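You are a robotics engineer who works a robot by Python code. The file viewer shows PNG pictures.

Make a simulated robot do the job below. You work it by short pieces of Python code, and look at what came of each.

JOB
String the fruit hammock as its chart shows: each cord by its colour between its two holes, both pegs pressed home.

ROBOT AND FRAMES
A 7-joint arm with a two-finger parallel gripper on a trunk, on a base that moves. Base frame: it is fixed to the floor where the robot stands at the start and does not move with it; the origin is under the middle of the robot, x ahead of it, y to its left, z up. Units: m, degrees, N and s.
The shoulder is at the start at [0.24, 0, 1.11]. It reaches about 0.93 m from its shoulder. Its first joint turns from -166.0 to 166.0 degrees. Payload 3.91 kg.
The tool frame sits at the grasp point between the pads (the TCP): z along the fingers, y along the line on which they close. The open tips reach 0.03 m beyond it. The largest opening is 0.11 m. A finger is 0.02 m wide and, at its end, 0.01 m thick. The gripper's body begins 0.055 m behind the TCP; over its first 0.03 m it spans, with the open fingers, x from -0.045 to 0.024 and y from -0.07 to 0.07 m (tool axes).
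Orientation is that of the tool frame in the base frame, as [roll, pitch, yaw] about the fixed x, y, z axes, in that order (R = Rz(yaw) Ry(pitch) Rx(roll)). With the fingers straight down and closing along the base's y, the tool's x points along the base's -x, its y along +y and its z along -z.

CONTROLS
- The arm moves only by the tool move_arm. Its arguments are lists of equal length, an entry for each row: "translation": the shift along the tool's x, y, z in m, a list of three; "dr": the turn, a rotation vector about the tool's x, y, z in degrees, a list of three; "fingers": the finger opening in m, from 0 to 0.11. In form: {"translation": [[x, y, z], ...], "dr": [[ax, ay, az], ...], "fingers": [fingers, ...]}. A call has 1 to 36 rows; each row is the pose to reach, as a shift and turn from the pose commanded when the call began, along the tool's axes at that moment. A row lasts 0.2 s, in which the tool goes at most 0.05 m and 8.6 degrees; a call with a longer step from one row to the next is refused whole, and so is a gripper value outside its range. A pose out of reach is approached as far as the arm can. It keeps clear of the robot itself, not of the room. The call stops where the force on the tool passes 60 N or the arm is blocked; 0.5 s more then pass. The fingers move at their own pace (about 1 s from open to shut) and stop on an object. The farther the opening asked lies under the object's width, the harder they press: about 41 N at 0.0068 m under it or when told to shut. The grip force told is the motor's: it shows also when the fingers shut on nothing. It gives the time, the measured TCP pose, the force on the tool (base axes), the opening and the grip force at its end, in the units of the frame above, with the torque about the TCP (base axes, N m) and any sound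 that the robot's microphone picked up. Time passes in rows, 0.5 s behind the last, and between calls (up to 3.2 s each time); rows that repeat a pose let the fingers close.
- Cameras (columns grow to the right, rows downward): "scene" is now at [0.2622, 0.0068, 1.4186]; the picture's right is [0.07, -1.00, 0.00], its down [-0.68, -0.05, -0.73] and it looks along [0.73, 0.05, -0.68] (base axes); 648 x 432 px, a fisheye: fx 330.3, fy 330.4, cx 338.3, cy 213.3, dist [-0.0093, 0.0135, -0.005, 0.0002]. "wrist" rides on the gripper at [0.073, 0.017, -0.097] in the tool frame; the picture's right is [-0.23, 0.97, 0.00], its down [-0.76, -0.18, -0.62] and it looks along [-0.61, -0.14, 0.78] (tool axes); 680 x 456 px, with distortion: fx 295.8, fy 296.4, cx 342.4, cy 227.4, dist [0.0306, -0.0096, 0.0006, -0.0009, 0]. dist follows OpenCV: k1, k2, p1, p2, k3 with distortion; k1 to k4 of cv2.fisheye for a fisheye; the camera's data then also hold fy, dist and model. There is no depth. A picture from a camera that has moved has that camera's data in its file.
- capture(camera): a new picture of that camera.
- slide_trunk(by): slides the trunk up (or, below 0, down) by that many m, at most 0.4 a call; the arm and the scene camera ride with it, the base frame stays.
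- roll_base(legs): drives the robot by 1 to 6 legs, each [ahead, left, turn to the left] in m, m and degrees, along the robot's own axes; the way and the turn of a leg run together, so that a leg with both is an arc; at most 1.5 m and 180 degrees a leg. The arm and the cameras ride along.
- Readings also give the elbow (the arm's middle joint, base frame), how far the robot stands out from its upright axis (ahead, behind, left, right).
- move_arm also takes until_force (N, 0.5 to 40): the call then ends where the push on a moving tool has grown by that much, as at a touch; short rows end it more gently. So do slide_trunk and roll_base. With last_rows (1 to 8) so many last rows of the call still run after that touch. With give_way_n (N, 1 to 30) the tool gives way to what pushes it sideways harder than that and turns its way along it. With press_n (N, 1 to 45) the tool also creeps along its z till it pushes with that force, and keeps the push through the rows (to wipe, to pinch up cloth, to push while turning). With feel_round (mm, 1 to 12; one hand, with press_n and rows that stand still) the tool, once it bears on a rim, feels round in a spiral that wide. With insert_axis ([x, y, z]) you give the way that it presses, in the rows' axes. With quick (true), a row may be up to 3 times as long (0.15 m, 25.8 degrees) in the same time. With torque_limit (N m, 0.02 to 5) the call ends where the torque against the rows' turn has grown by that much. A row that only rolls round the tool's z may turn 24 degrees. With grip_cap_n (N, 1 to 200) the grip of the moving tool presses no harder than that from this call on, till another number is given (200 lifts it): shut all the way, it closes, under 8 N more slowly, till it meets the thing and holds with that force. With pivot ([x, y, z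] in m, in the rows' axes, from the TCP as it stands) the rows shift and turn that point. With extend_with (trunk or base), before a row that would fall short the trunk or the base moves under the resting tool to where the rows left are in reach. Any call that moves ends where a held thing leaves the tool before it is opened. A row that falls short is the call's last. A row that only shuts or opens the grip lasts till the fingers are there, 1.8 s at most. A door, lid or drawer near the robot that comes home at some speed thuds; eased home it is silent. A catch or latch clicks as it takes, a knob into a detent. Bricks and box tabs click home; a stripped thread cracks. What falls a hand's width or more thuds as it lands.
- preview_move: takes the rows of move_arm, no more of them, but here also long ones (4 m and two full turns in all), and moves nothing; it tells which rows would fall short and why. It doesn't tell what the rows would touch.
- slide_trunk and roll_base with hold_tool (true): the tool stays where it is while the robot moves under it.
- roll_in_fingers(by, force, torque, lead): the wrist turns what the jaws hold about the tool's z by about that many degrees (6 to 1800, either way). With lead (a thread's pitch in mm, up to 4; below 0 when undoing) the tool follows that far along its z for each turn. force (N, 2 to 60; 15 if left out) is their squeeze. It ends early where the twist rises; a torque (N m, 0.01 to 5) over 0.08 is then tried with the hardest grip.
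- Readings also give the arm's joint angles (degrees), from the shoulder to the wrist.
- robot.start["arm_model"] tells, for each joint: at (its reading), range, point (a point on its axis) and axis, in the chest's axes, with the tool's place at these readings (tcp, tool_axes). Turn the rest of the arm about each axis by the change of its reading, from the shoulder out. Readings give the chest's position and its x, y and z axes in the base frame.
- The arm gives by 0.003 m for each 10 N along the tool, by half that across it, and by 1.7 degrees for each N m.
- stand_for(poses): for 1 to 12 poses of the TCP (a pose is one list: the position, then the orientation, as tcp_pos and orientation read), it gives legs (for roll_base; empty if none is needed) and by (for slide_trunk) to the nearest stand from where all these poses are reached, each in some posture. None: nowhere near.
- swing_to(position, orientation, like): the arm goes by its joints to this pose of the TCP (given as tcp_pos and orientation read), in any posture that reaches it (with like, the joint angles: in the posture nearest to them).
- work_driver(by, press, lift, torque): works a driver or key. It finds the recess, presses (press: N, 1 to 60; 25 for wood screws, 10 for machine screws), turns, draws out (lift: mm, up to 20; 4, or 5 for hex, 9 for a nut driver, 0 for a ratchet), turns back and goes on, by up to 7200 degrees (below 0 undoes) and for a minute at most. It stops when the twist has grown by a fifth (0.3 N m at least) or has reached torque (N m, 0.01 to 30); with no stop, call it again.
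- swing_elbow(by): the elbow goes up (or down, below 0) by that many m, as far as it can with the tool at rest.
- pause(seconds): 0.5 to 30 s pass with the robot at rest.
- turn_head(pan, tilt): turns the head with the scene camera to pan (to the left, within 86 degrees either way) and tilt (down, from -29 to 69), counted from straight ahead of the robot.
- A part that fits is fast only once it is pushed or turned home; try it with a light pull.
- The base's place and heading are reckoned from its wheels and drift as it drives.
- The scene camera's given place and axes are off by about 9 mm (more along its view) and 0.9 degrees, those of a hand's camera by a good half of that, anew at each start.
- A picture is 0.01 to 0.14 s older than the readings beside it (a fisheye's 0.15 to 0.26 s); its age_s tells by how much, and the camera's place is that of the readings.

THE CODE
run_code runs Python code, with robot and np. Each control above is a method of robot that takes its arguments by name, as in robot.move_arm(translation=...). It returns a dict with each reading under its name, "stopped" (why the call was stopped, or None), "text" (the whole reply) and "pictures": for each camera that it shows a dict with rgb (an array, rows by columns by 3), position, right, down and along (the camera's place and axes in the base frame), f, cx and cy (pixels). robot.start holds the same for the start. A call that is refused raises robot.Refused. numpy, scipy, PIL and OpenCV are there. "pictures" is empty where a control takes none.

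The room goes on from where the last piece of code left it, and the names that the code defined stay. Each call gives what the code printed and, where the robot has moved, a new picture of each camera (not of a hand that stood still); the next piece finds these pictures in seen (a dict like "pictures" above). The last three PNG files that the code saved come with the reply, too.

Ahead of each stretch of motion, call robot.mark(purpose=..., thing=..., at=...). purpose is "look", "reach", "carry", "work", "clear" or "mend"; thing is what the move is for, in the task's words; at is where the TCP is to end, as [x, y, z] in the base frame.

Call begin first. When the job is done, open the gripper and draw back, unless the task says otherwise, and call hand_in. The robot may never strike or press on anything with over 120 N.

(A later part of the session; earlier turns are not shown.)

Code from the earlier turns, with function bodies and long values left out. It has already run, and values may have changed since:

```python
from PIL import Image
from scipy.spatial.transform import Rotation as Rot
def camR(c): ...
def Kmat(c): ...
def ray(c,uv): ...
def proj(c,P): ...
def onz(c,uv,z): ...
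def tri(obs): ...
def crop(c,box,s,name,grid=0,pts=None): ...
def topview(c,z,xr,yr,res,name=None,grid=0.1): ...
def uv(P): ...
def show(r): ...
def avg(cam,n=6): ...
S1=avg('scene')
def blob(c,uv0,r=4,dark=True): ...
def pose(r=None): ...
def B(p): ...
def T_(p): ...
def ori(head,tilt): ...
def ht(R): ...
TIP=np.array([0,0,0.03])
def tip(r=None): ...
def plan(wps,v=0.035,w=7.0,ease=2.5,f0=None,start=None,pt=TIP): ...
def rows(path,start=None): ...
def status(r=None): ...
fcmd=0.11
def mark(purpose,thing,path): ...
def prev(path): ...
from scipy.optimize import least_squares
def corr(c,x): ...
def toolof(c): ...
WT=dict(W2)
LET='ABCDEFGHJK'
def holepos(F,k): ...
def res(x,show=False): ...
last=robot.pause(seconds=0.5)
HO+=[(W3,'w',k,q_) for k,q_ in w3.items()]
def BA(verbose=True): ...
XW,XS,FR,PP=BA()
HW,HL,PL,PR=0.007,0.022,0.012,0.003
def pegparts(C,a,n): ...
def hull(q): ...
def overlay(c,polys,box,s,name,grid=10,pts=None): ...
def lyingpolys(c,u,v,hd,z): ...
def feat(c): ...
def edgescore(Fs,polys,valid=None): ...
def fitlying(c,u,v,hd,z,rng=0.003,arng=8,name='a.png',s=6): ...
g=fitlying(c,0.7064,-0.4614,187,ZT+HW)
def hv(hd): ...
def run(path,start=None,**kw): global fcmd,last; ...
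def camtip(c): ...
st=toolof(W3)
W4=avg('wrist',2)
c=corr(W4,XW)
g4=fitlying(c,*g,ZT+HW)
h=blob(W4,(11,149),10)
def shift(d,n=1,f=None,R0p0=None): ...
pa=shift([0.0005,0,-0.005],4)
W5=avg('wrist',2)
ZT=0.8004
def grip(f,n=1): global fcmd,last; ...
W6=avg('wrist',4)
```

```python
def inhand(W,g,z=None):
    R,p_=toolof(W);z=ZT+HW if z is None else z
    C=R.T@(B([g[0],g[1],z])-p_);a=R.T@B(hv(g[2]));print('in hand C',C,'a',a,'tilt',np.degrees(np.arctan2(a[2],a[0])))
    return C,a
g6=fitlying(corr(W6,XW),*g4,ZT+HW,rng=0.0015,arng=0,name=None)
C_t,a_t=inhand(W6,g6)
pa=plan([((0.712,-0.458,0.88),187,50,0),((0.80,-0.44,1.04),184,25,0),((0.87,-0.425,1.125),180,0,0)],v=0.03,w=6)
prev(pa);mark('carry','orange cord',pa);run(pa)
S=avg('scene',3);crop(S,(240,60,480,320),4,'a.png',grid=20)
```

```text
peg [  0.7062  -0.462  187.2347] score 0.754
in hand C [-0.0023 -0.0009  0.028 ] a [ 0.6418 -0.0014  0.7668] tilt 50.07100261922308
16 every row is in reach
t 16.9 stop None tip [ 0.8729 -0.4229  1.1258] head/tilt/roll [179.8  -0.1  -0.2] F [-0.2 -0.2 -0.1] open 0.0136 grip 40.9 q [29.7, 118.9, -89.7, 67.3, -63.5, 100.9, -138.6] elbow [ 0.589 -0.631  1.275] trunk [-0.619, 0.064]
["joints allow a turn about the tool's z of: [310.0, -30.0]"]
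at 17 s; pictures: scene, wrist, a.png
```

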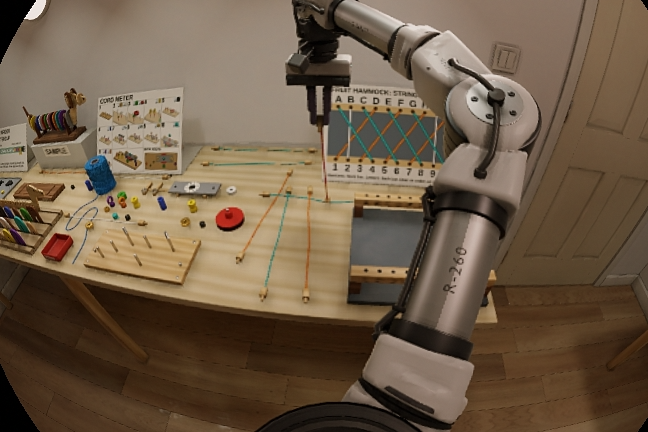

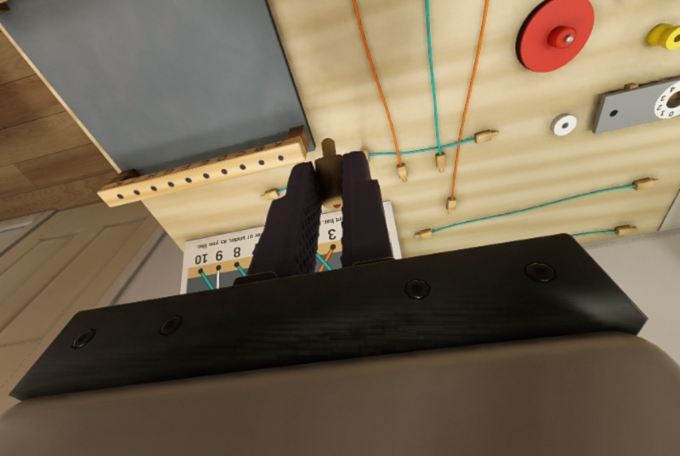

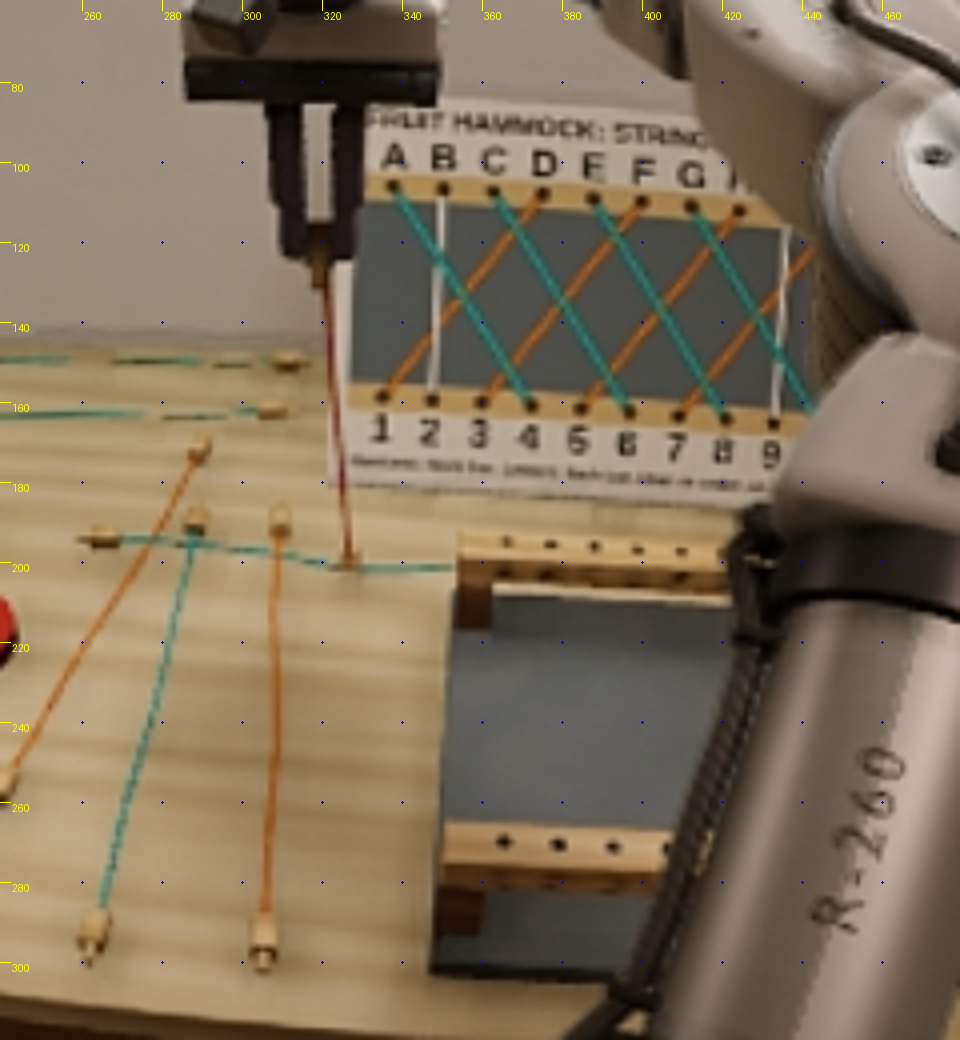

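```python
W7=avg('wrist',6);S7=avg('scene',4)
c=corr(W7,XW)
pr_=proj(c,[B(holepos(FR,k)) for k in LET])
w7={k:blob(W7,q_,4) for k,q_ in zip(LET,pr_)}
print({k:(w7[k]-q_).round(1) for k,q_ in zip(LET,pr_)})
HO+=[(W7,'w',k,q_) for k,q_ in w7.items()]
XW,XS,FR,PP=BA()
im=crop(W7,(90,110,420,300),3.2,None,pts=proj(corr(W7,XW),[B(holepos(FR,k)) for k in LET]));im.rotate(180).save('a.png')
print(camtip(W7),uv(onz(corr(S7,XS),[(326.7,199),(326.7,197)],0.81)))
```

```text
{'A': array([0.9, 0.1]), 'B': array([0.8, 0.1]), 'C': array([0.9, 0. ]), 'D': array([ 1., -0.]), 'E': array([ 1., -0.]), 'F': array([1.1, 0. ]), 'G': array([ 1.1, -0. ]), 'H': array([ 1.2, -0.1]), 'J': array([ 1.2, -0.1]), 'K': array([ 1.2, -0.1])}

xw [0.0062 0.0045 0.0002] [-0.338  -0.2404 -0.3285] [0.0003 0.0006 0.0011]
xs [ 0.0042  0.0061 -0.0099] [ 0.3501  0.4306 -0.5185]
F [ 0.7195 -0.5327  0.8847  0.0257  0.0281  0.2398] [0.0008 0.0006 0.0011 0.0022 0.0001 0.0007] fg [0.0098 0.03   0.0009]
{'t1': array([ 0.6845, -0.464 ,  0.8086]), 'h1': array([ 0.7065, -0.4613,  0.8088]), 't3': array([ 0.6697, -0.3146,  0.8073]), 'h3': array([ 0.6918, -0.3141,  0.8082]), 'h4': array([ 0.7892, -0.23  ,  0.8077]), 'tc': array([ 0.6575, -0.8436,  0.7963])}
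D mm [[-0.2, -0.3, 0.3], [0.2, 0.5, -0.2], [0.0, 0.0, -0.1], [0.3, -0.4, -0.1], [-0.2, 0.1, -0.2]]
[ 0.8732 -0.4228  1.1249] [[ 1.0208 -0.4167  0.81  ]
 [ 1.0296 -0.4156  0.81  ]]
at 17 s; pictures: a.png
```

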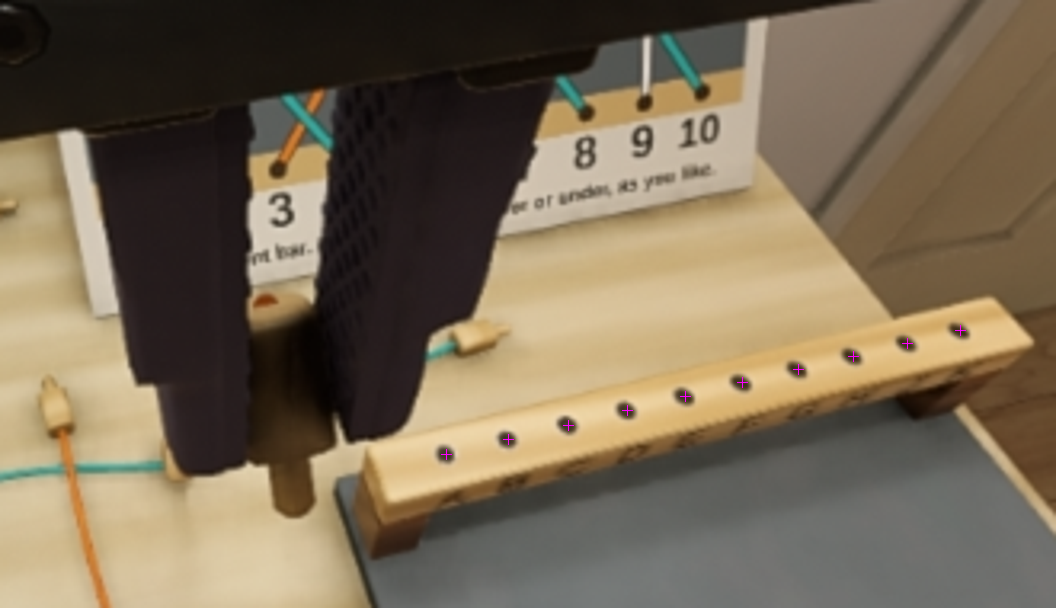

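```python
pa=plan([((0.955,-0.42,1.16),180,0,0),((0.92,-0.42,1.18),180,-3,0),((0.855,-0.425,1.168),180,-6,0),((0.85,-0.45,1.15),180,-8,0)],v=0.016,w=6)
prev(pa);mark('carry','orange cord',pa);run(pa)
S=avg('scene',3);crop(S,(240,60,480,320),3.5,'a.png',grid=20)
```

```text
18 every row is in reach
t 21.2 stop None tip [ 0.8504 -0.4524  1.1502] head/tilt/roll [-179.8   -7.9   -0. ] F [-0.3 -0.1  0.5] open 0.0136 grip 40.7 q [40.1, 116.9, -77.6, 80.5, -70.5, 99.9, -133.8] elbow [ 0.563 -0.686  1.273] trunk [-0.619, 0.064]
["joints allow a turn about the tool's z of: [300.0, -40.0]"]
at 22 s; pictures: scene, wrist, a.png
```

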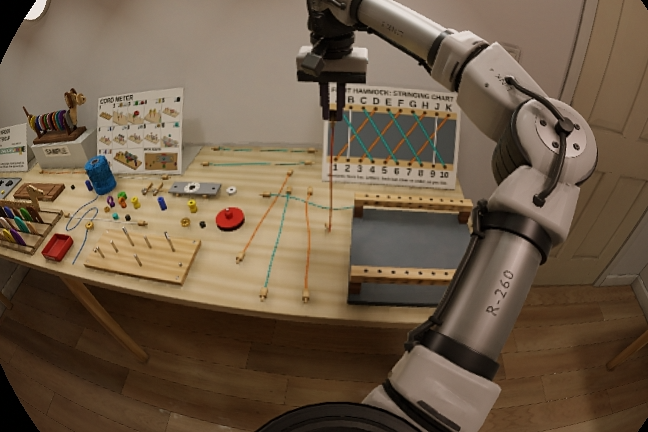

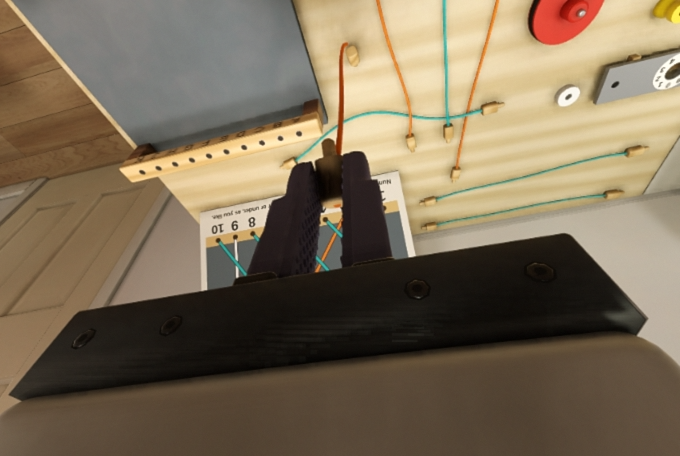

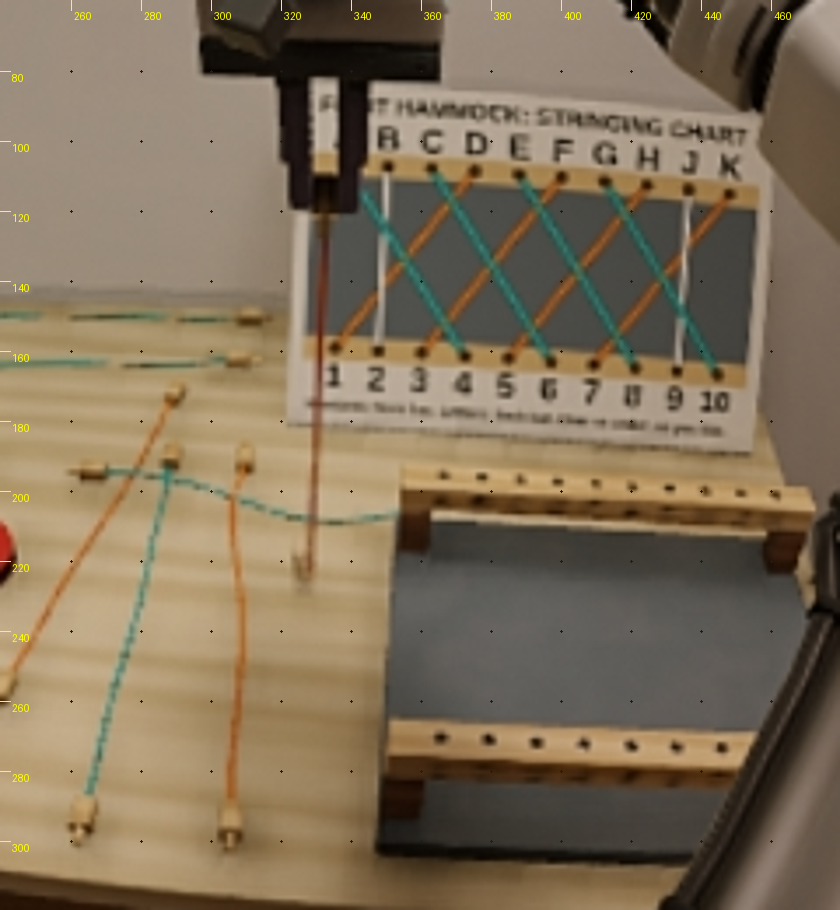

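```python
W8=avg('wrist',4);S8=avg('scene',4)
crop(W8,(300,20,420,170),6,'a.png',grid=10)
for a,b in [((324.5,218),(355,66)),((326.5,225),(351,45))]:
    P,e=tri([(corr(S8,XS),a),(corr(W8,XW),b)]);print(T_(P),e)
print(uv(onz(corr(W8,XW),[(355,66),(351,45)],0.8075)))
print(uv(onz(corr(S1,XS),[(327,194.5),(329.8,290)],0.8075)), uv(onz(corr(W7,XW),[(420,234),(432,233),(637,185),(272,193),(477,137)],0.8075)))
```

```text
[ 0.9039 -0.43    0.8484] [array([ 1.8, -0.3]), array([ 3.1, -1.8])]
[ 0.8809 -0.434   0.8459] [array([ 0.3, -0.1]), array([ 0.5, -0.4])]
[[ 0.9188 -0.4347  0.8075]
 [ 0.8918 -0.4351  0.8075]]
[[ 1.0529 -0.4139  0.8075]
 [ 0.7208 -0.4588  0.8075]] [[ 1.2074 -0.3416  0.8075]
 [ 1.21   -0.3186  0.8075]
 [ 1.1776  0.0221  0.8075]
 [ 1.0528 -0.5913  0.8075]
 [ 1.0284 -0.2432  0.8075]]
at 24 s; pictures: a.png
```

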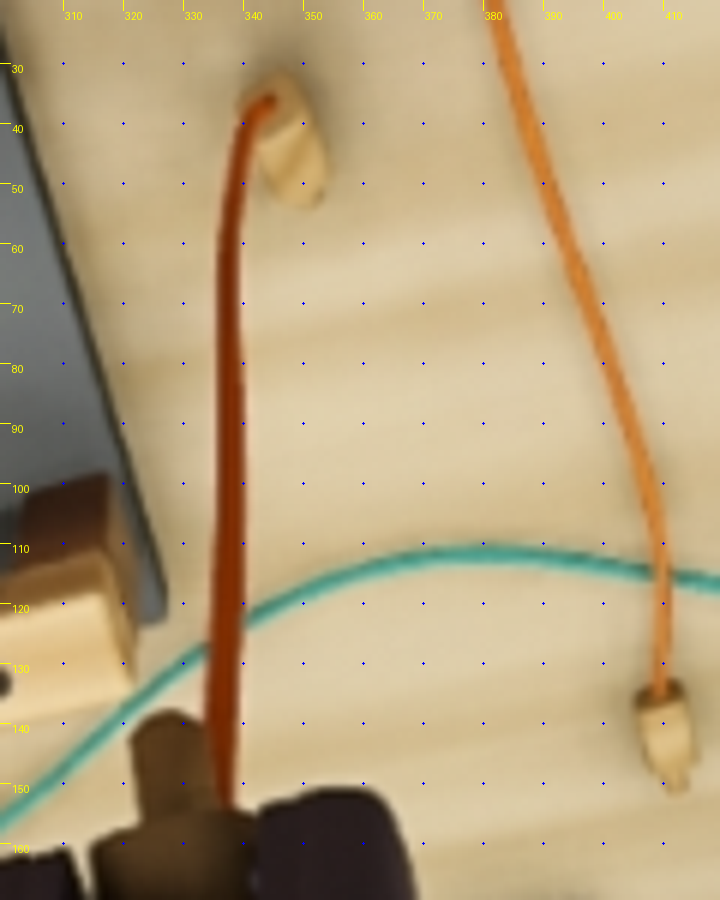

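```python
W9=avg('wrist',4);S9=avg('scene',6)
a=crop(W9,(320,15,380,75),8,None,grid=10);b=crop(S9,(305,200,345,240),12,None,grid=5)
im=Image.new('RGB',(960,480));im.paste(a,(0,0));im.paste(b,(480,0));im.save('a.png')
```

```text
at 24 s; pictures: a.png
```

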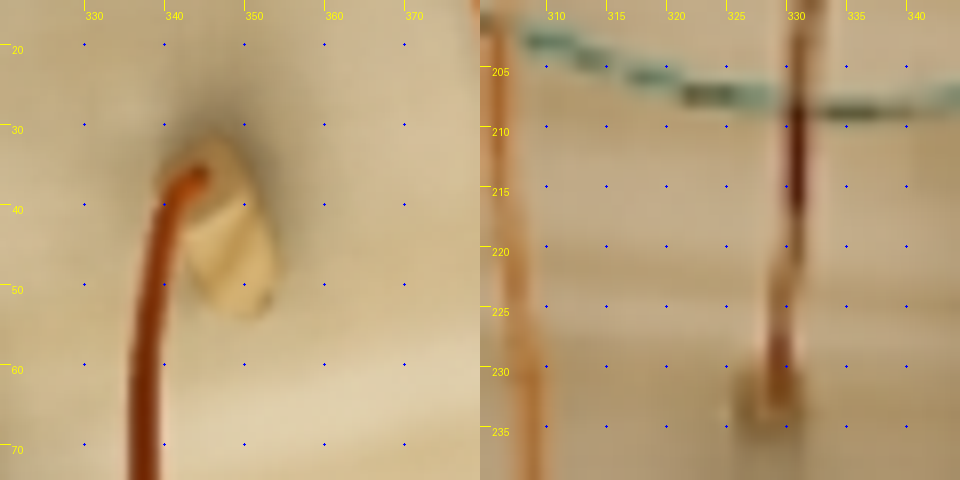

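```python
P,e=tri([(corr(S9,XS),(329,233)),(corr(W9,XW),(344.5,36))]);print(T_(P),e)
P2,e=tri([(corr(S9,XS),(326.5,231.5)),(corr(W9,XW),(352,52))]);print(T_(P2),e)
R_,p_=toolof(W9);top=p_+R_@(C_t-a_t*HL/2);print(T_(top),np.linalg.norm(top-P))
```

```text
[ 0.8751 -0.4405  0.8243] [array([ 0.2, -0.1]), array([ 0.3, -0.3])]
[ 0.9011 -0.4329  0.8029] [array([ 1. , -0.2]), array([ 1.6, -1. ])]
[ 0.8575 -0.4528  1.1612] 0.3375259843048654
at 24 s; pictures: none, as the robot has not moved
```

```python
def tipfor(pin,head,C_t,a_t):
    tilt=np.degrees(np.arctan2(a_t[2],a_t[0]))-90
    R=ori(head,tilt);PT=C_t+a_t*(HL/2+PL);PT[1]=0
    return np.array(pin)+T_(R@(TIP-PT)),tilt
HB=180+np.degrees(FR[3])
h7=holepos(FR,7);tp,tl=tipfor(h7+[0,0,0.012],HB,C_t,a_t);print(h7,tp,tl)
pa=plan([((0.85,-0.60,1.115),180,-15,0),((0.81,-0.70,1.035),181,-28,0),((0.745,-0.71,0.96),HB,tl,0),(tp,HB,tl,0)],v=0.025,w=6)
prev(pa);mark('carry','orange cord peg to hole 7',pa);run(pa)
```

```text
[ 0.7238 -0.701   0.8847] [ 0.7234 -0.701   0.9167] -39.92899738077692
21 every row is in reach
t 28.0 stop None tip [ 0.7233 -0.6975  0.9166] head/tilt/roll [-178.2  -40.     0.1] F [-0.1  0.   0.1] open 0.0136 grip 40.8 q [103.6, 83.2, -88.8, 135.6, -116.0, 61.8, -144.4] elbow [ 0.251 -0.866  1.063] trunk [-0.619, 0.064]
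["joints allow a turn about the tool's z of: [360.0, -40.0]"]
at 28 s; pictures: scene, wrist
```

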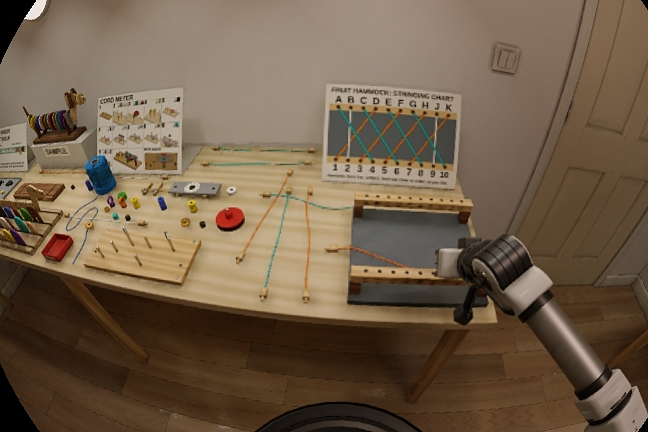

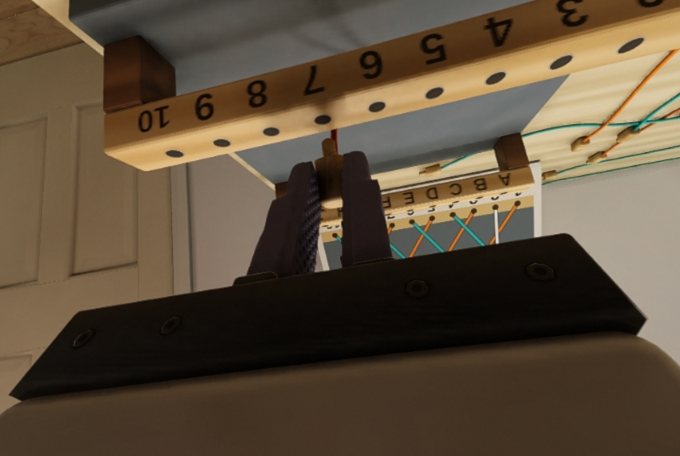

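```python
W10=avg('wrist',4);S10=avg('scene',3);print(camtip(W10))
def heldpolys(c_corr,W,C_t,a_t):
    R,p_=toolof(W);a=R@a_t;n=R[:,1]
    return [hull(proj(c_corr,x)) for x in pegparts(p_+R@C_t,a,n)]
c=corr(W10,XW)
overlay(W10,heldpolys(c,W10,C_t,a_t),[200,60,460,220],4,'a.png',pts=proj(c,[B(holepos(FR,k)) for k in range(1,11)]))
crop(S10,(260,150,520,330),3.5,'b.png',grid=20)
```

```text
[ 0.7229 -0.6987  0.915 ]
at 28 s; pictures: a.png, b.png
```

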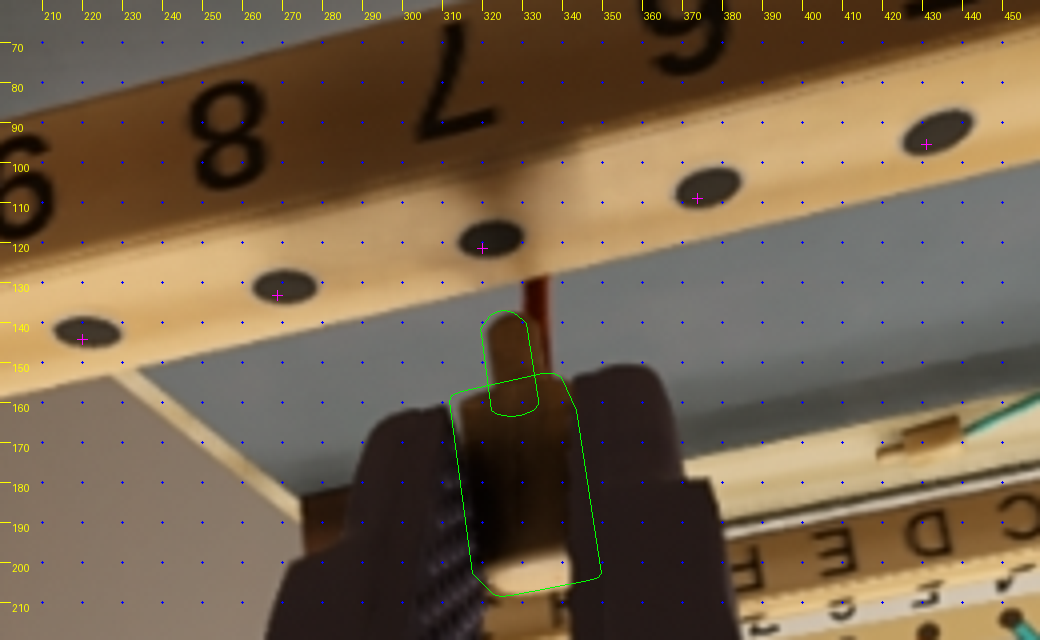

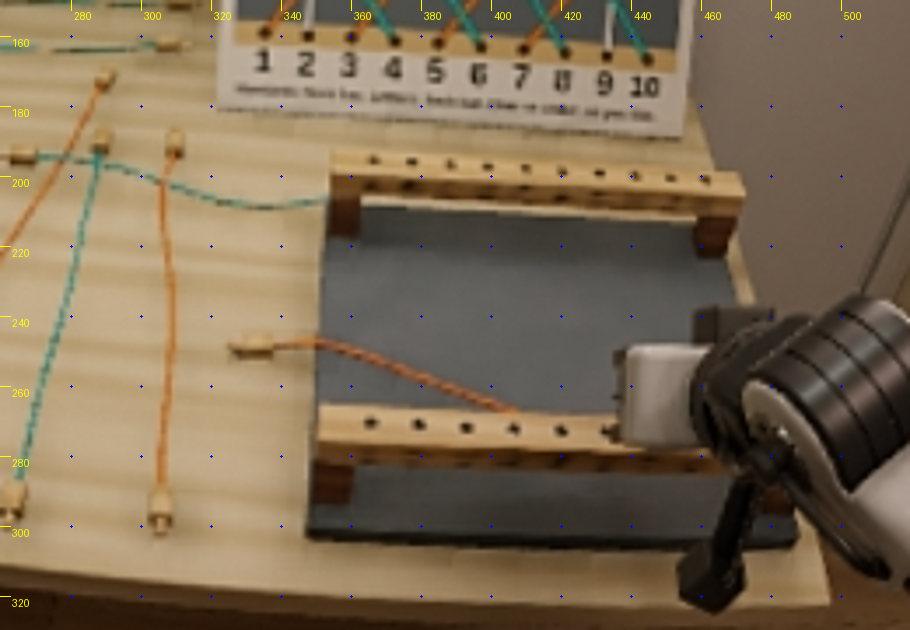

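```python
def blob2(c,uv0,rx,ry=None):
    ry=ry or rx
    g=c['rgb'][...,0].astype(float);u,v=uv0
    ui,vi=int(round(u)),int(round(v))
    x0,y0=max(0,ui-rx),max(0,vi-ry)
    w=g[y0:vi+ry+1,x0:ui+rx+1]
    if w.size<20: return None
    from scipy.ndimage import label,binary_dilation
    bg=np.percentile(w,75);lo=np.percentile(w,2);m=w<(bg+lo)/2
    if bg<lo*1.5: return None
    lab,n=label(m)
    if n==0:return None
    Y,X=np.mgrid[y0:y0+w.shape[0],x0:x0+w.shape[1]]
    k=min(range(1,n+1),key=lambda k:np.hypot(X[lab==k].mean()-u,Y[lab==k].mean()-v)+(50 if (lab==k).sum()<4 else 0))
    mm=lab==k
    if mm[0].any() or mm[-1].any() or mm[:,0].any() or mm[:,-1].any(): return None
    md=binary_dilation(mm);wt=np.clip((0.8*bg+0.2*lo-w)/(0.6*(bg-lo)),0,1)*md
    return np.array([(wt*X).sum()/wt.sum(),(wt*Y).sum()/wt.sum()])
def findholes(W,keys,F=None,tol=0.005):
    c=corr(W,XW);o={}
    for k in keys:
        P=B(holepos(FR if F is None else F,k));q_=proj(c,P)[0]
        if not(8<q_[0]<672 and 6<q_[1]<450) or (P-c['position'])@c['along']<0.03: continue
        t=np.linspace(0,6.28,12);ring=proj(c,P+0.0045*np.stack([np.cos(t),np.sin(t),0*t],1))
        rx,ry=np.abs(ring-q_).max(0);sc=c['f']/((P-c['position'])@c['along'])
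        b=blob2(W,q_,int(rx+3+0.002*sc),int(ry+3+0.002*sc))
        if b is not None and np.linalg.norm(b-q_)<tol*sc:
            # ellipse centre -> circle centre
            o[k]=b-( (ring.max(0)+ring.min(0))/2-q_)
    return o
w10=findholes(W10,range(1,11));print({k:(w10[k]-proj(c,B(holepos(FR,k)))[0]).round(1).tolist() for k in w10})
HO+=[(W10,'w',k,q_) for k,q_ in w10.items()]
XW,XS,FR,PP=BA()
```

```text
{2: [3.4, -3.7], 3: [3.0, -3.4], 4: [2.9, -3.1], 5: [3.0, -2.8], 6: [2.5, -2.5], 7: [2.5, -2.5], 8: [2.1, -2.1], 9: [1.6, -1.8], 10: [1.0, -1.5]}
t1 2 [0.1 0.8]; t3 2 [-0.3  0.8]; 
xw [0.006  0.0045 0.0006] [-0.2988 -0.1921 -0.2009] [0.0003 0.0005 0.0006]
xs [ 0.0036  0.0077 -0.0087] [ 0.4438  0.4532 -0.4501]
F [ 0.7192 -0.5322  0.8845  0.0239  0.028   0.2398] [0.0005 0.0004 0.0006 0.0018 0.0001 0.0007] fg [0.0098 0.03   0.0008]
{'t1': array([ 0.6845, -0.4635,  0.8085]), 'h1': array([ 0.7064, -0.4609,  0.8087]), 't3': array([ 0.67  , -0.3142,  0.807 ]), 'h3': array([ 0.692 , -0.3138,  0.8079]), 'h4': array([ 0.7895, -0.2299,  0.8076]), 'tc': array([ 0.6568, -0.8417,  0.7962])}
D mm [[-0.2, -0.3, 0.3], [0.5, 0.5, -0.0], [0.0, 0.1, -0.1], [0.6, -0.5, -0.1], [-0.3, 0.1, -0.2], [-0.4, 0.3, 0.1]]
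at 28 s; pictures: none, as the robot has not moved
```

```python
def locate(W,hs,sp=0.001,sr=0.12,verbose=True):
    R0,p0=toolof(W);cw=corr(WT,XW);ks=list(hs)
    if not ks: return R0,p0
    P=np.array([B(holepos(FR,k)) for k in ks]);Q=np.array([hs[k] for k in ks])
    def f(x):
        R=Rot.from_rotvec(x[3:]).as_matrix()@R0;p_=p0+x[:3]
        return np.r_[((proj(cw,(P-p_)@R)-Q)/0.35).ravel(),x[:3]/sp,x[3:]/np.radians(sr)]
    s=least_squares(f,np.zeros(6),x_scale=1e-3,loss='soft_l1',f_scale=2);x=s.x
    if verbose: print('locate',ks,'shift mm',(T_(x[:3])*1e3).round(1),'rot',np.degrees(T_(x[3:])).round(2),'rms px',(np.sqrt(np.mean(s.fun[:-6]**2))*0.35).round(2))
    return Rot.from_rotvec(x[3:]).as_matrix()@R0,p0+x[:3]
def pintip(st): 
    PT=C_t+a_t*(HL/2+PL);PT[1]=0
    return T_(st[1]+st[0]@PT)
C_t[1]=0
st=locate(W10,w10);h7=holepos(FR,7);print('pin-hole mm',(pintip(st)-h7)*1e3,'axis',T_(st[0]@a_t))
def downpath(st,h,zs,f=0.0):
    d=h-pintip(st);return [(st[0],st[1]+B(d+[0,0,z]),f) for z in zs]
pa=downpath(st,h7,[0.007,0.004,0.002,-0.001,-0.004,-0.007,-0.010,-0.012,-0.014])
mark('work','orange cord peg into hole 7',pa);run(pa,st,until_force=10)
W11=avg('wrist',3);w11=findholes(W11,[3,4,5,6,8,9,10]);st=locate(W11,w11);print('pin-hole mm',(pintip(st)-h7)*1e3)
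crop(W11,(250,110,410,220),5,'a.png',grid=10)
```

```text
locate [2, 3, 4, 5, 6, 7, 8, 9, 10] shift mm [ 0.1 -0.6  0.2] rot [ 0.09 -0.    0.  ] rms px 0.13
pin-hole mm [ 0.3101  0.7703 10.7801] axis [ 0.0025  0.     -1.    ]
t 30.3 stop None tip [ 0.722  -0.7002  0.8929] head/tilt/roll [-178.3  -40.5    0.2] F [0.9 2.3 7.2] open 0.0136 grip 41.8 q [104.6, 80.2, -92.4, 135.2, -120.2, 60.4, -145.4] elbow [ 0.249 -0.863  1.045] trunk [-0.619, 0.064]
["joints allow a turn about the tool's z of: [360.0, -50.0]", 'heard: snap']
locate [3, 4, 5, 6, 8, 9, 10] shift mm [0.5 0.4 1.1] rot [ 0.1  -0.01 -0.01] rms px 0.08
pin-hole mm [  0.098   -0.1938 -11.4749]
at 30 s; pictures: scene, wrist, a.png
```

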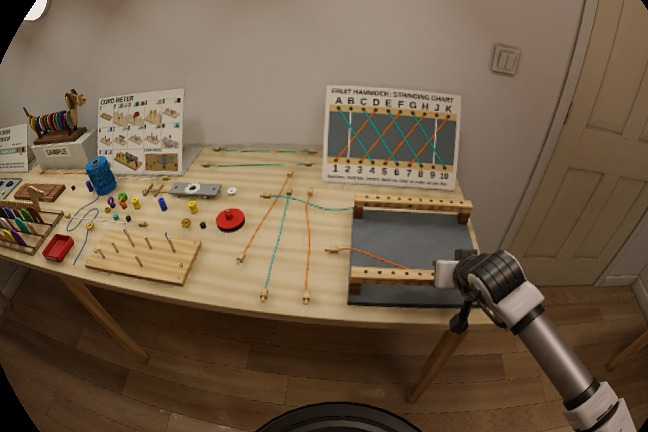

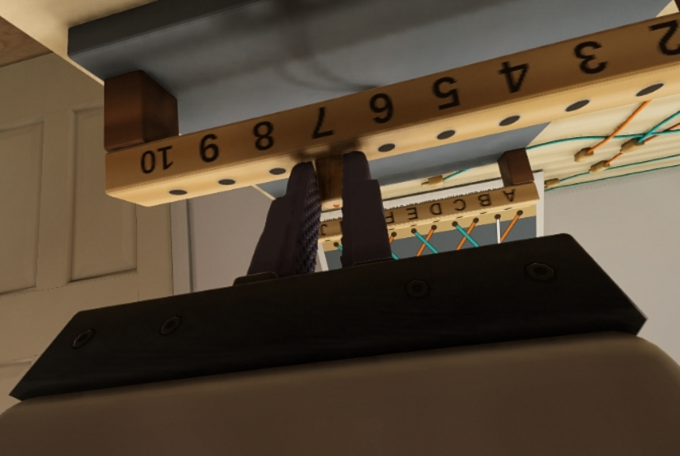

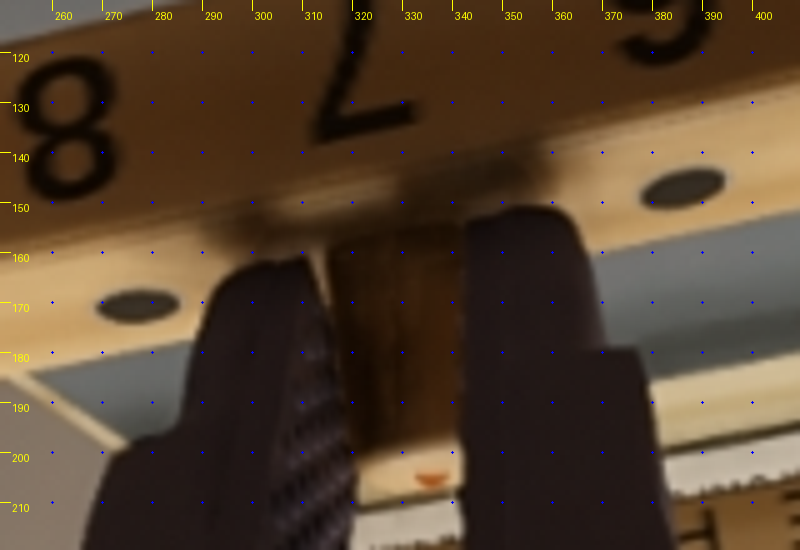

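```python
pa=shift([0,0,0.0028],2);pa+=pa[-1:]*2
mark('work','orange cord peg in hole 7',pa);run(pa)
W12=avg('wrist',3);w12=findholes(W12,[3,4,5,6,8,9,10]);st=locate(W12,w12);print('pin-hole mm',(pintip(st)-h7)*1e3)
```

```text
t 31.1 stop None tip [ 0.7221 -0.7001  0.8929] head/tilt/roll [-178.2  -40.     0.2] F [-0.1  2.   0.1] open 0.0136 grip 41.0 q [104.3, 80.5, -92.2, 135.1, -119.6, 60.8, -145.4] elbow [ 0.247 -0.865  1.047] trunk [-0.619, 0.064]
['mean force: [-0.6, 1.95, 0.79]', "joints allow a turn about the tool's z of: [360.0, -40.0]"]
locate [3, 4, 5, 6, 8, 9, 10] shift mm [-0.2 -0.4 -1.4] rot [0.1  0.01 0.03] rms px 0.11
pin-hole mm [  0.037   -0.1896 -11.7437]
at 31 s; pictures: scene, wrist
```

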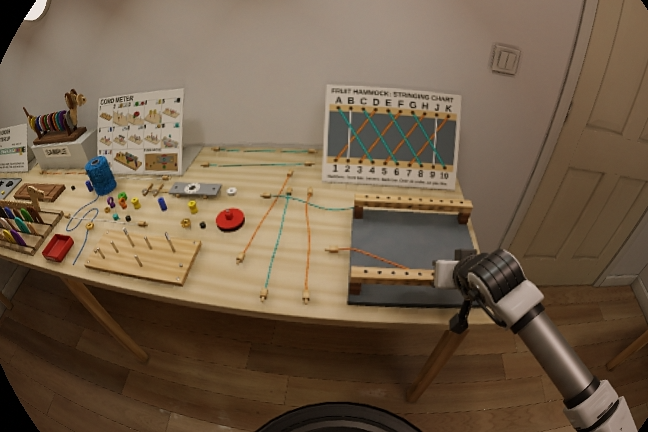

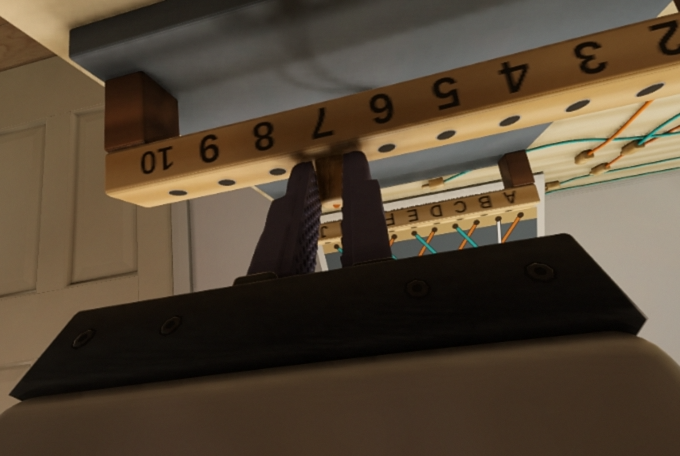

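```python
pa=shift([0,0,0.0014],1);pa+=pa[-1:]*2
mark('work','orange cord peg in hole 7',pa);run(pa)
W12=avg('wrist',3);w12=findholes(W12,[3,4,5,6,8,9,10]);st=locate(W12,w12);print('pin-hole mm',(pintip(st)-h7)*1e3)
S12=avg('scene',4)
print(uv(onz(corr(S12,XS),[(325,249),(333,249),(337.5,248.7)],0.8075)))
crop(S12,(300,225,380,275),10,'a.png',grid=5)
```

```text
t 31.8 stop None tip [ 0.7223 -0.7002  0.8929] head/tilt/roll [-178.3  -39.9    0.2] F [-0.1  2.9 -2.5] open 0.0136 grip 41.1 q [104.2, 80.6, -92.1, 135.0, -119.4, 60.9, -145.4] elbow [ 0.248 -0.864  1.049] trunk [-0.619, 0.064]
['mean force: [-0.75, 2.38, -2.17]', "joints allow a turn about the tool's z of: [360.0, -40.0]"]
locate [3, 4, 5, 6, 8, 9, 10] shift mm [ 0.8 -0.1 -1. ] rot [ 0.03 -0.   -0.02] rms px 0.07
pin-hole mm [  0.0263  -0.2489 -11.7513]
[[ 0.8383 -0.4336  0.8075]
 [ 0.8403 -0.4531  0.8075]
 [ 0.8424 -0.464   0.8075]]
at 32 s; pictures: scene, wrist, a.png
```

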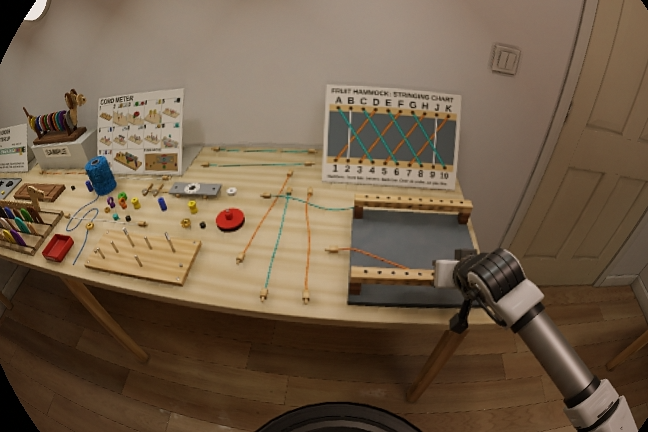

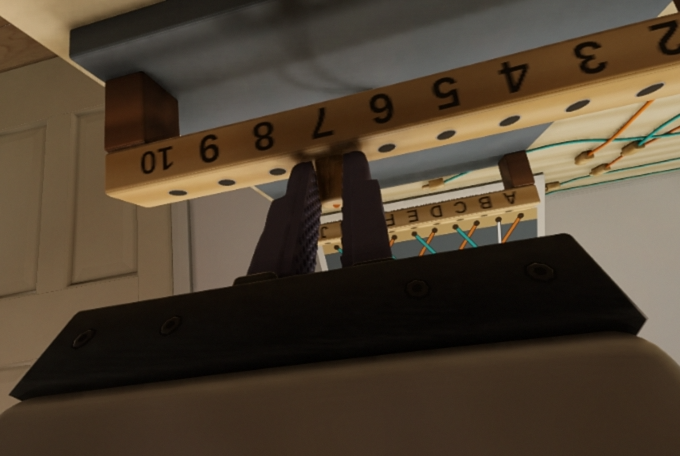

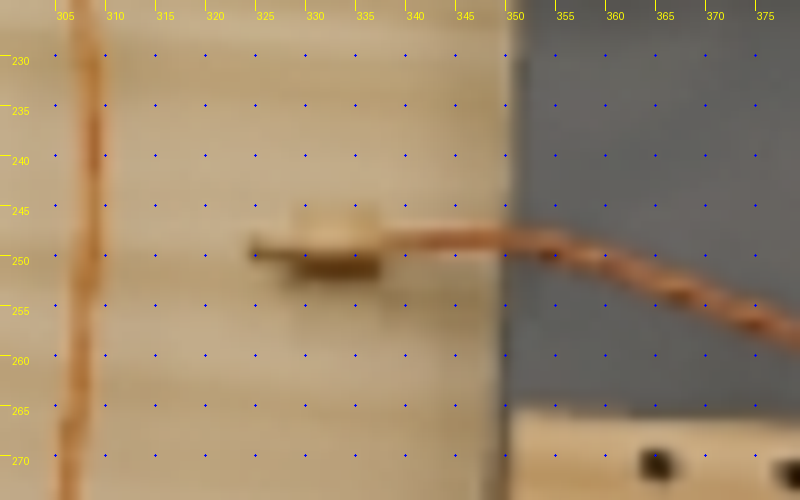

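```python
def leave(back=0.03):
    R,p_=pose();h,t,_=ht(R);h=h%360
    return (tip()-T_(R[:,2])*back+[0,0,0.004],h,t)
robot.mark(purpose='clear',thing='orange cord peg in hole 7',at=last['tcp_pos'])
grip(0.02)
l=leave()
pa=plan([(*l,0.02),((0.73,-0.64,0.99),165,-20,0.028),((0.82,-0.50,0.96),115,30,0.028),((0.841,-0.459,0.84),97,50,0.028)],v=0.035,w=7.5)
prev(pa);mark('reach','orange cord free peg',pa);run(pa)
W=avg('wrist',4);print(camtip(W))
g=fitlying(corr(W,XW),0.840,-0.453,97,ZT+HW,rng=0.006,arng=16)
```

```text
t 32.8 stop None tip [ 0.7221 -0.7006  0.8944] head/tilt/roll [-178.4  -40.     0.2] F [-0.4 -0.7 -0.8] open 0.0198 grip 0.0 q [104.2, 80.6, -92.1, 135.1, -119.7, 61.0, -145.1] elbow [ 0.248 -0.864  1.049] trunk [-0.619, 0.064]
['mean force: [-0.52, 1.38, -1.26]', "joints allow a turn about the tool's z of: [360.0, -40.0]"]
21 every row is in reach
t 37.5 stop None tip [ 0.8429 -0.4591  0.8387] head/tilt/roll [97.  49.9  0. ] F [-0.6  0.4 -0.3] open 0.0278 grip 0.0 q [54.6, 73.2, -86.9, 80.6, -58.9, 75.3, -77.0] elbow [ 0.528 -0.768  1.   ] trunk [-0.619, 0.064]
["joints allow a turn about the tool's z of: [290.0, -100.0]"]
[ 0.8428 -0.4595  0.8376]
peg [ 0.841  -0.4559 95.7652] score 0.932
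at 37 s; pictures: scene, wrist, a.png
```

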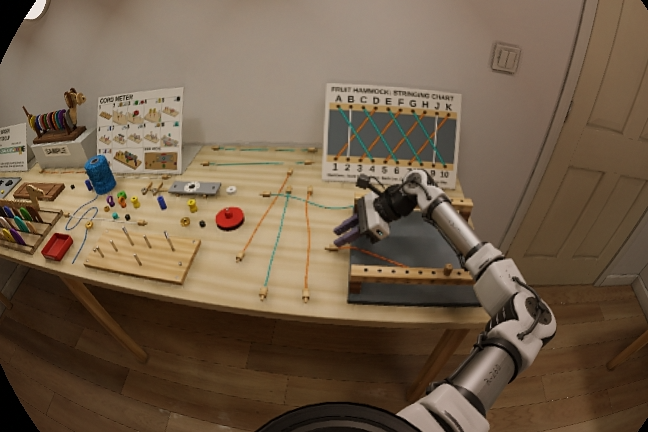

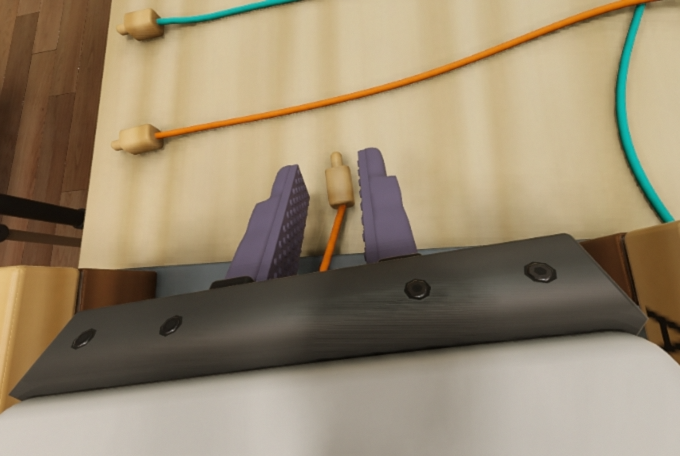

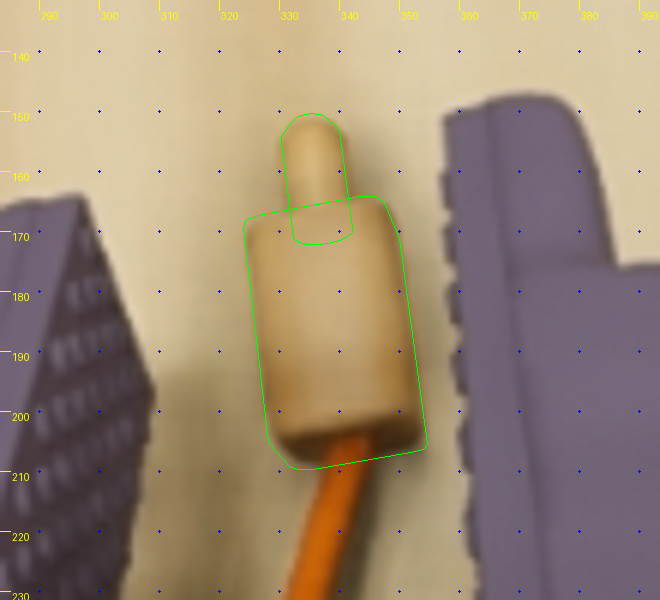

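```python
def pick(g,W,thing,tilt=50,zs=None,off=0.0015,op=None,over=0.004):
    global C_t,a_t,Wg,gg
    zs=ZT if zs is None else zs;op=op or fcmd
    st=toolof(W);zt=zs+0.01*np.sin(np.radians(abs(tilt)))
    hd=g[2] if tilt>0 else g[2]+180
    tg=np.array([g[0],g[1],zt])+off*hv(g[2])
    pa=plan([(tg+[0,0,0.010],hd,tilt,op),(tg-[0,0,over],hd,tilt,op)],v=0.005,ease=0,start=st)
    pa.append((pa[-1][0],pa[-1][1],0.0))
    mark('reach',thing,pa);run(pa,st,until_force=2.5,last_rows=1)
    if last['grasp_force']<30: grip(0.0)
    Wg=avg('wrist',4);print('camtip',camtip(Wg))
    R,p_=toolof(Wg);t=camtip(Wg);hh=ht(R)[0]+(0 if tilt>0 else 180)
    c0=t-off*hv(hh)
    gg=fitlying(corr(Wg,XW),c0[0],c0[1],hh,t[2]-zt+zs+HW,rng=0.003,arng=0)
    C_t,a_t=inhand(Wg,gg,t[2]-zt+zs+HW);C_t[1]=0
robot.mark(purpose='reach',thing='orange cord free peg',at=last['tcp_pos'])
last=robot.swing_elbow(by=0.12);status()
W=avg('wrist',4);g=fitlying(corr(W,XW),*g,ZT+HW,rng=0.003,arng=0,name=None)
pick(g,W,'orange cord free peg')
```

```text
t 38.7 stop None tip [ 0.8428 -0.4592  0.8386] head/tilt/roll [97.  49.9  0. ] F [-0.7 -0.3  0. ] open 0.0278 grip 0.0 q [51.9, 91.5, -109.3, 80.5, -31.3, 61.7, -91.5] elbow [ 0.548 -0.771  1.103] trunk [-0.619, 0.064]
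peg [ 0.8411 -0.4559 96.4333] score 0.932
t 42.1 stop None tip [ 0.84   -0.4539  0.8068] head/tilt/roll [96.5 49.9  0. ] F [ 0.9  0.1 -0.2] open 0.0137 grip 40.5 q [50.4, 91.4, -114.0, 80.1, -28.0, 58.3, -95.1] elbow [ 0.554 -0.764  1.096] trunk [-0.619, 0.064]
["joints allow a turn about the tool's z of: [290.0, -90.0]", 'a touch in row 7; it went on from row 8']
camtip [ 0.8407 -0.4559  0.8082]
peg [ 0.8395 -0.4565 97.4711] score 0.762
in hand C [-0.0008 -0.0013  0.0301] a [ 0.6443 -0.0168  0.7647] tilt 49.88446931513225
at 42 s; pictures: scene, wrist, a.png
```

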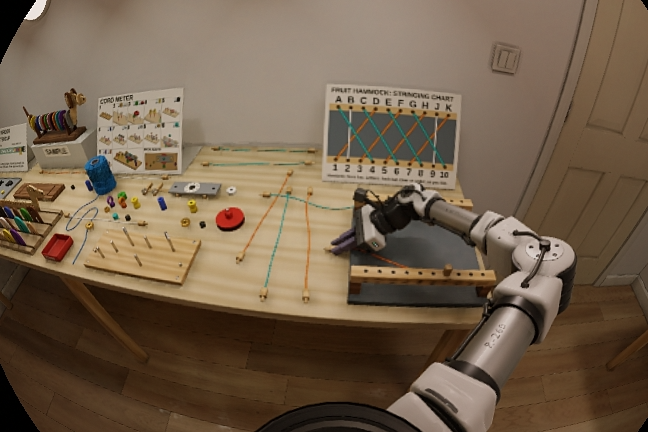

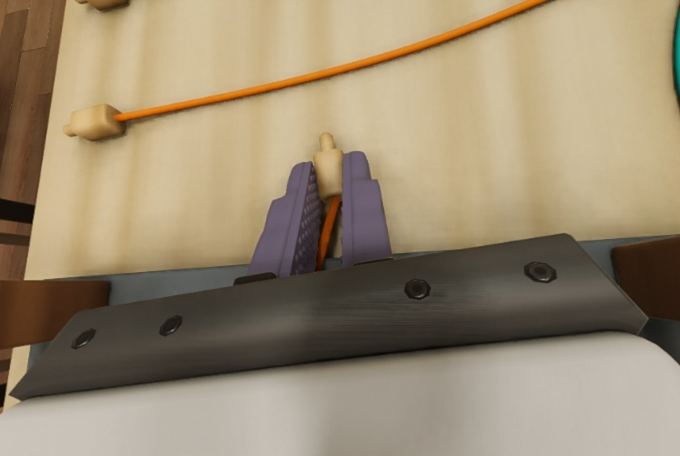

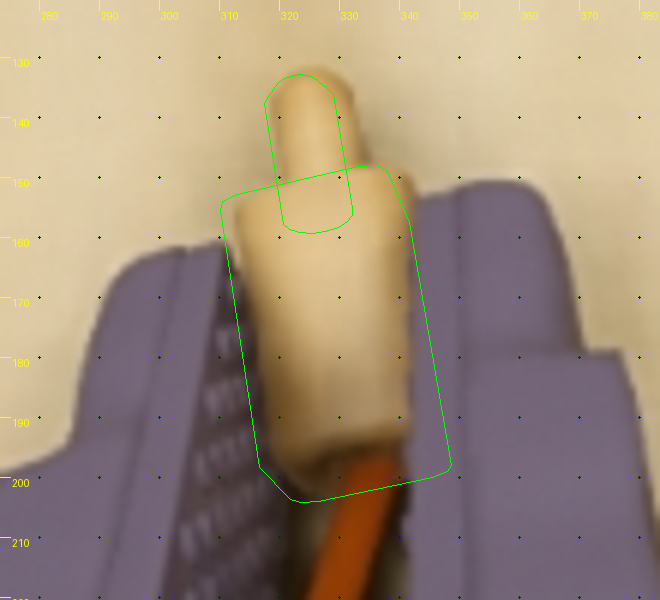

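```python
def fitheld(W,tilt,name=None,lo=-0.005,hi=0.006,dn=-0.0007):
    """peg held by a grasp at this tilt; find its offset along its axis"""
    b=np.radians(abs(tilt));sg=np.sign(tilt) or 1
    a=np.array([sg*np.cos(b),0,np.sin(b)]);up=np.array([sg*np.sin(b),0,-np.cos(b)])
    dn=HW-0.01*np.sin(b)
    cw=corr(WT,XW);Fs=feat(W)
    polys=lambda s:[hull(proj(cw,x)) for x in pegparts(TIP+a*s+up*dn,a,np.array([0,1.,0]))]
    ss=np.arange(lo,hi,0.0002);sc=[edgescore(Fs,polys(s),valid=lambda P:(P[:,1]<161-(P[:,0]-312)*0.27)&(P[:,0]>313)&(P[:,0]<340)) for s in ss]
    s=ss[int(np.argmax(sc))];print('held offset mm',round(s*1e3,1),'score',round(max(sc),3))
    if name: overlay(W,polys(s),[280,115,380,215],5,name)
    return TIP+a*s+up*dn,a
print(fitheld(W6,50.1))
C_t,a_t=fitheld(Wg,49.9,'a.png');print(C_t,a_t)
hK=holepos(FR,'K');tp,tl=tipfor(hK+[0,0,0.010],HB,C_t,a_t);print(hK,tp,tl)
pa=plan([((0.84,-0.475,0.86),97,48,0),((0.86,-0.58,0.97),125,15,0),((0.93,-0.74,0.97),170,-30,0),(tp+[0,0,0.012],HB,tl,0),(tp,HB,tl,0)],v=0.03,w=7.5)
print([round(float(np.linalg.norm(T_(p_+R_@TIP)-h7-[0,0,0.022])),3) for R_,p_,f in pa])
x=prev(pa)
```

```text
held offset mm -3.2 score 0.293
(array([-0.0026,  0.    ,  0.028 ]), array([0.6414, 0.    , 0.7672]))
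held offset mm -0.2 score 0.29
[-0.0006  0.      0.0303] [0.6441 0.     0.7649]
[ 0.9649 -0.7782  0.8845] [ 0.9643 -0.7782  0.9173] -40.1
[0.287, 0.277, 0.262, 0.246, 0.232, 0.22, 0.212, 0.205, 0.199, 0.192, 0.186, 0.181, 0.179, 0.18, 0.183, 0.189, 0.198, 0.21, 0.223, 0.239, 0.253, 0.254, 0.254]
23 every row is in reach
at 42 s; pictures: scene, wrist, a.png
```

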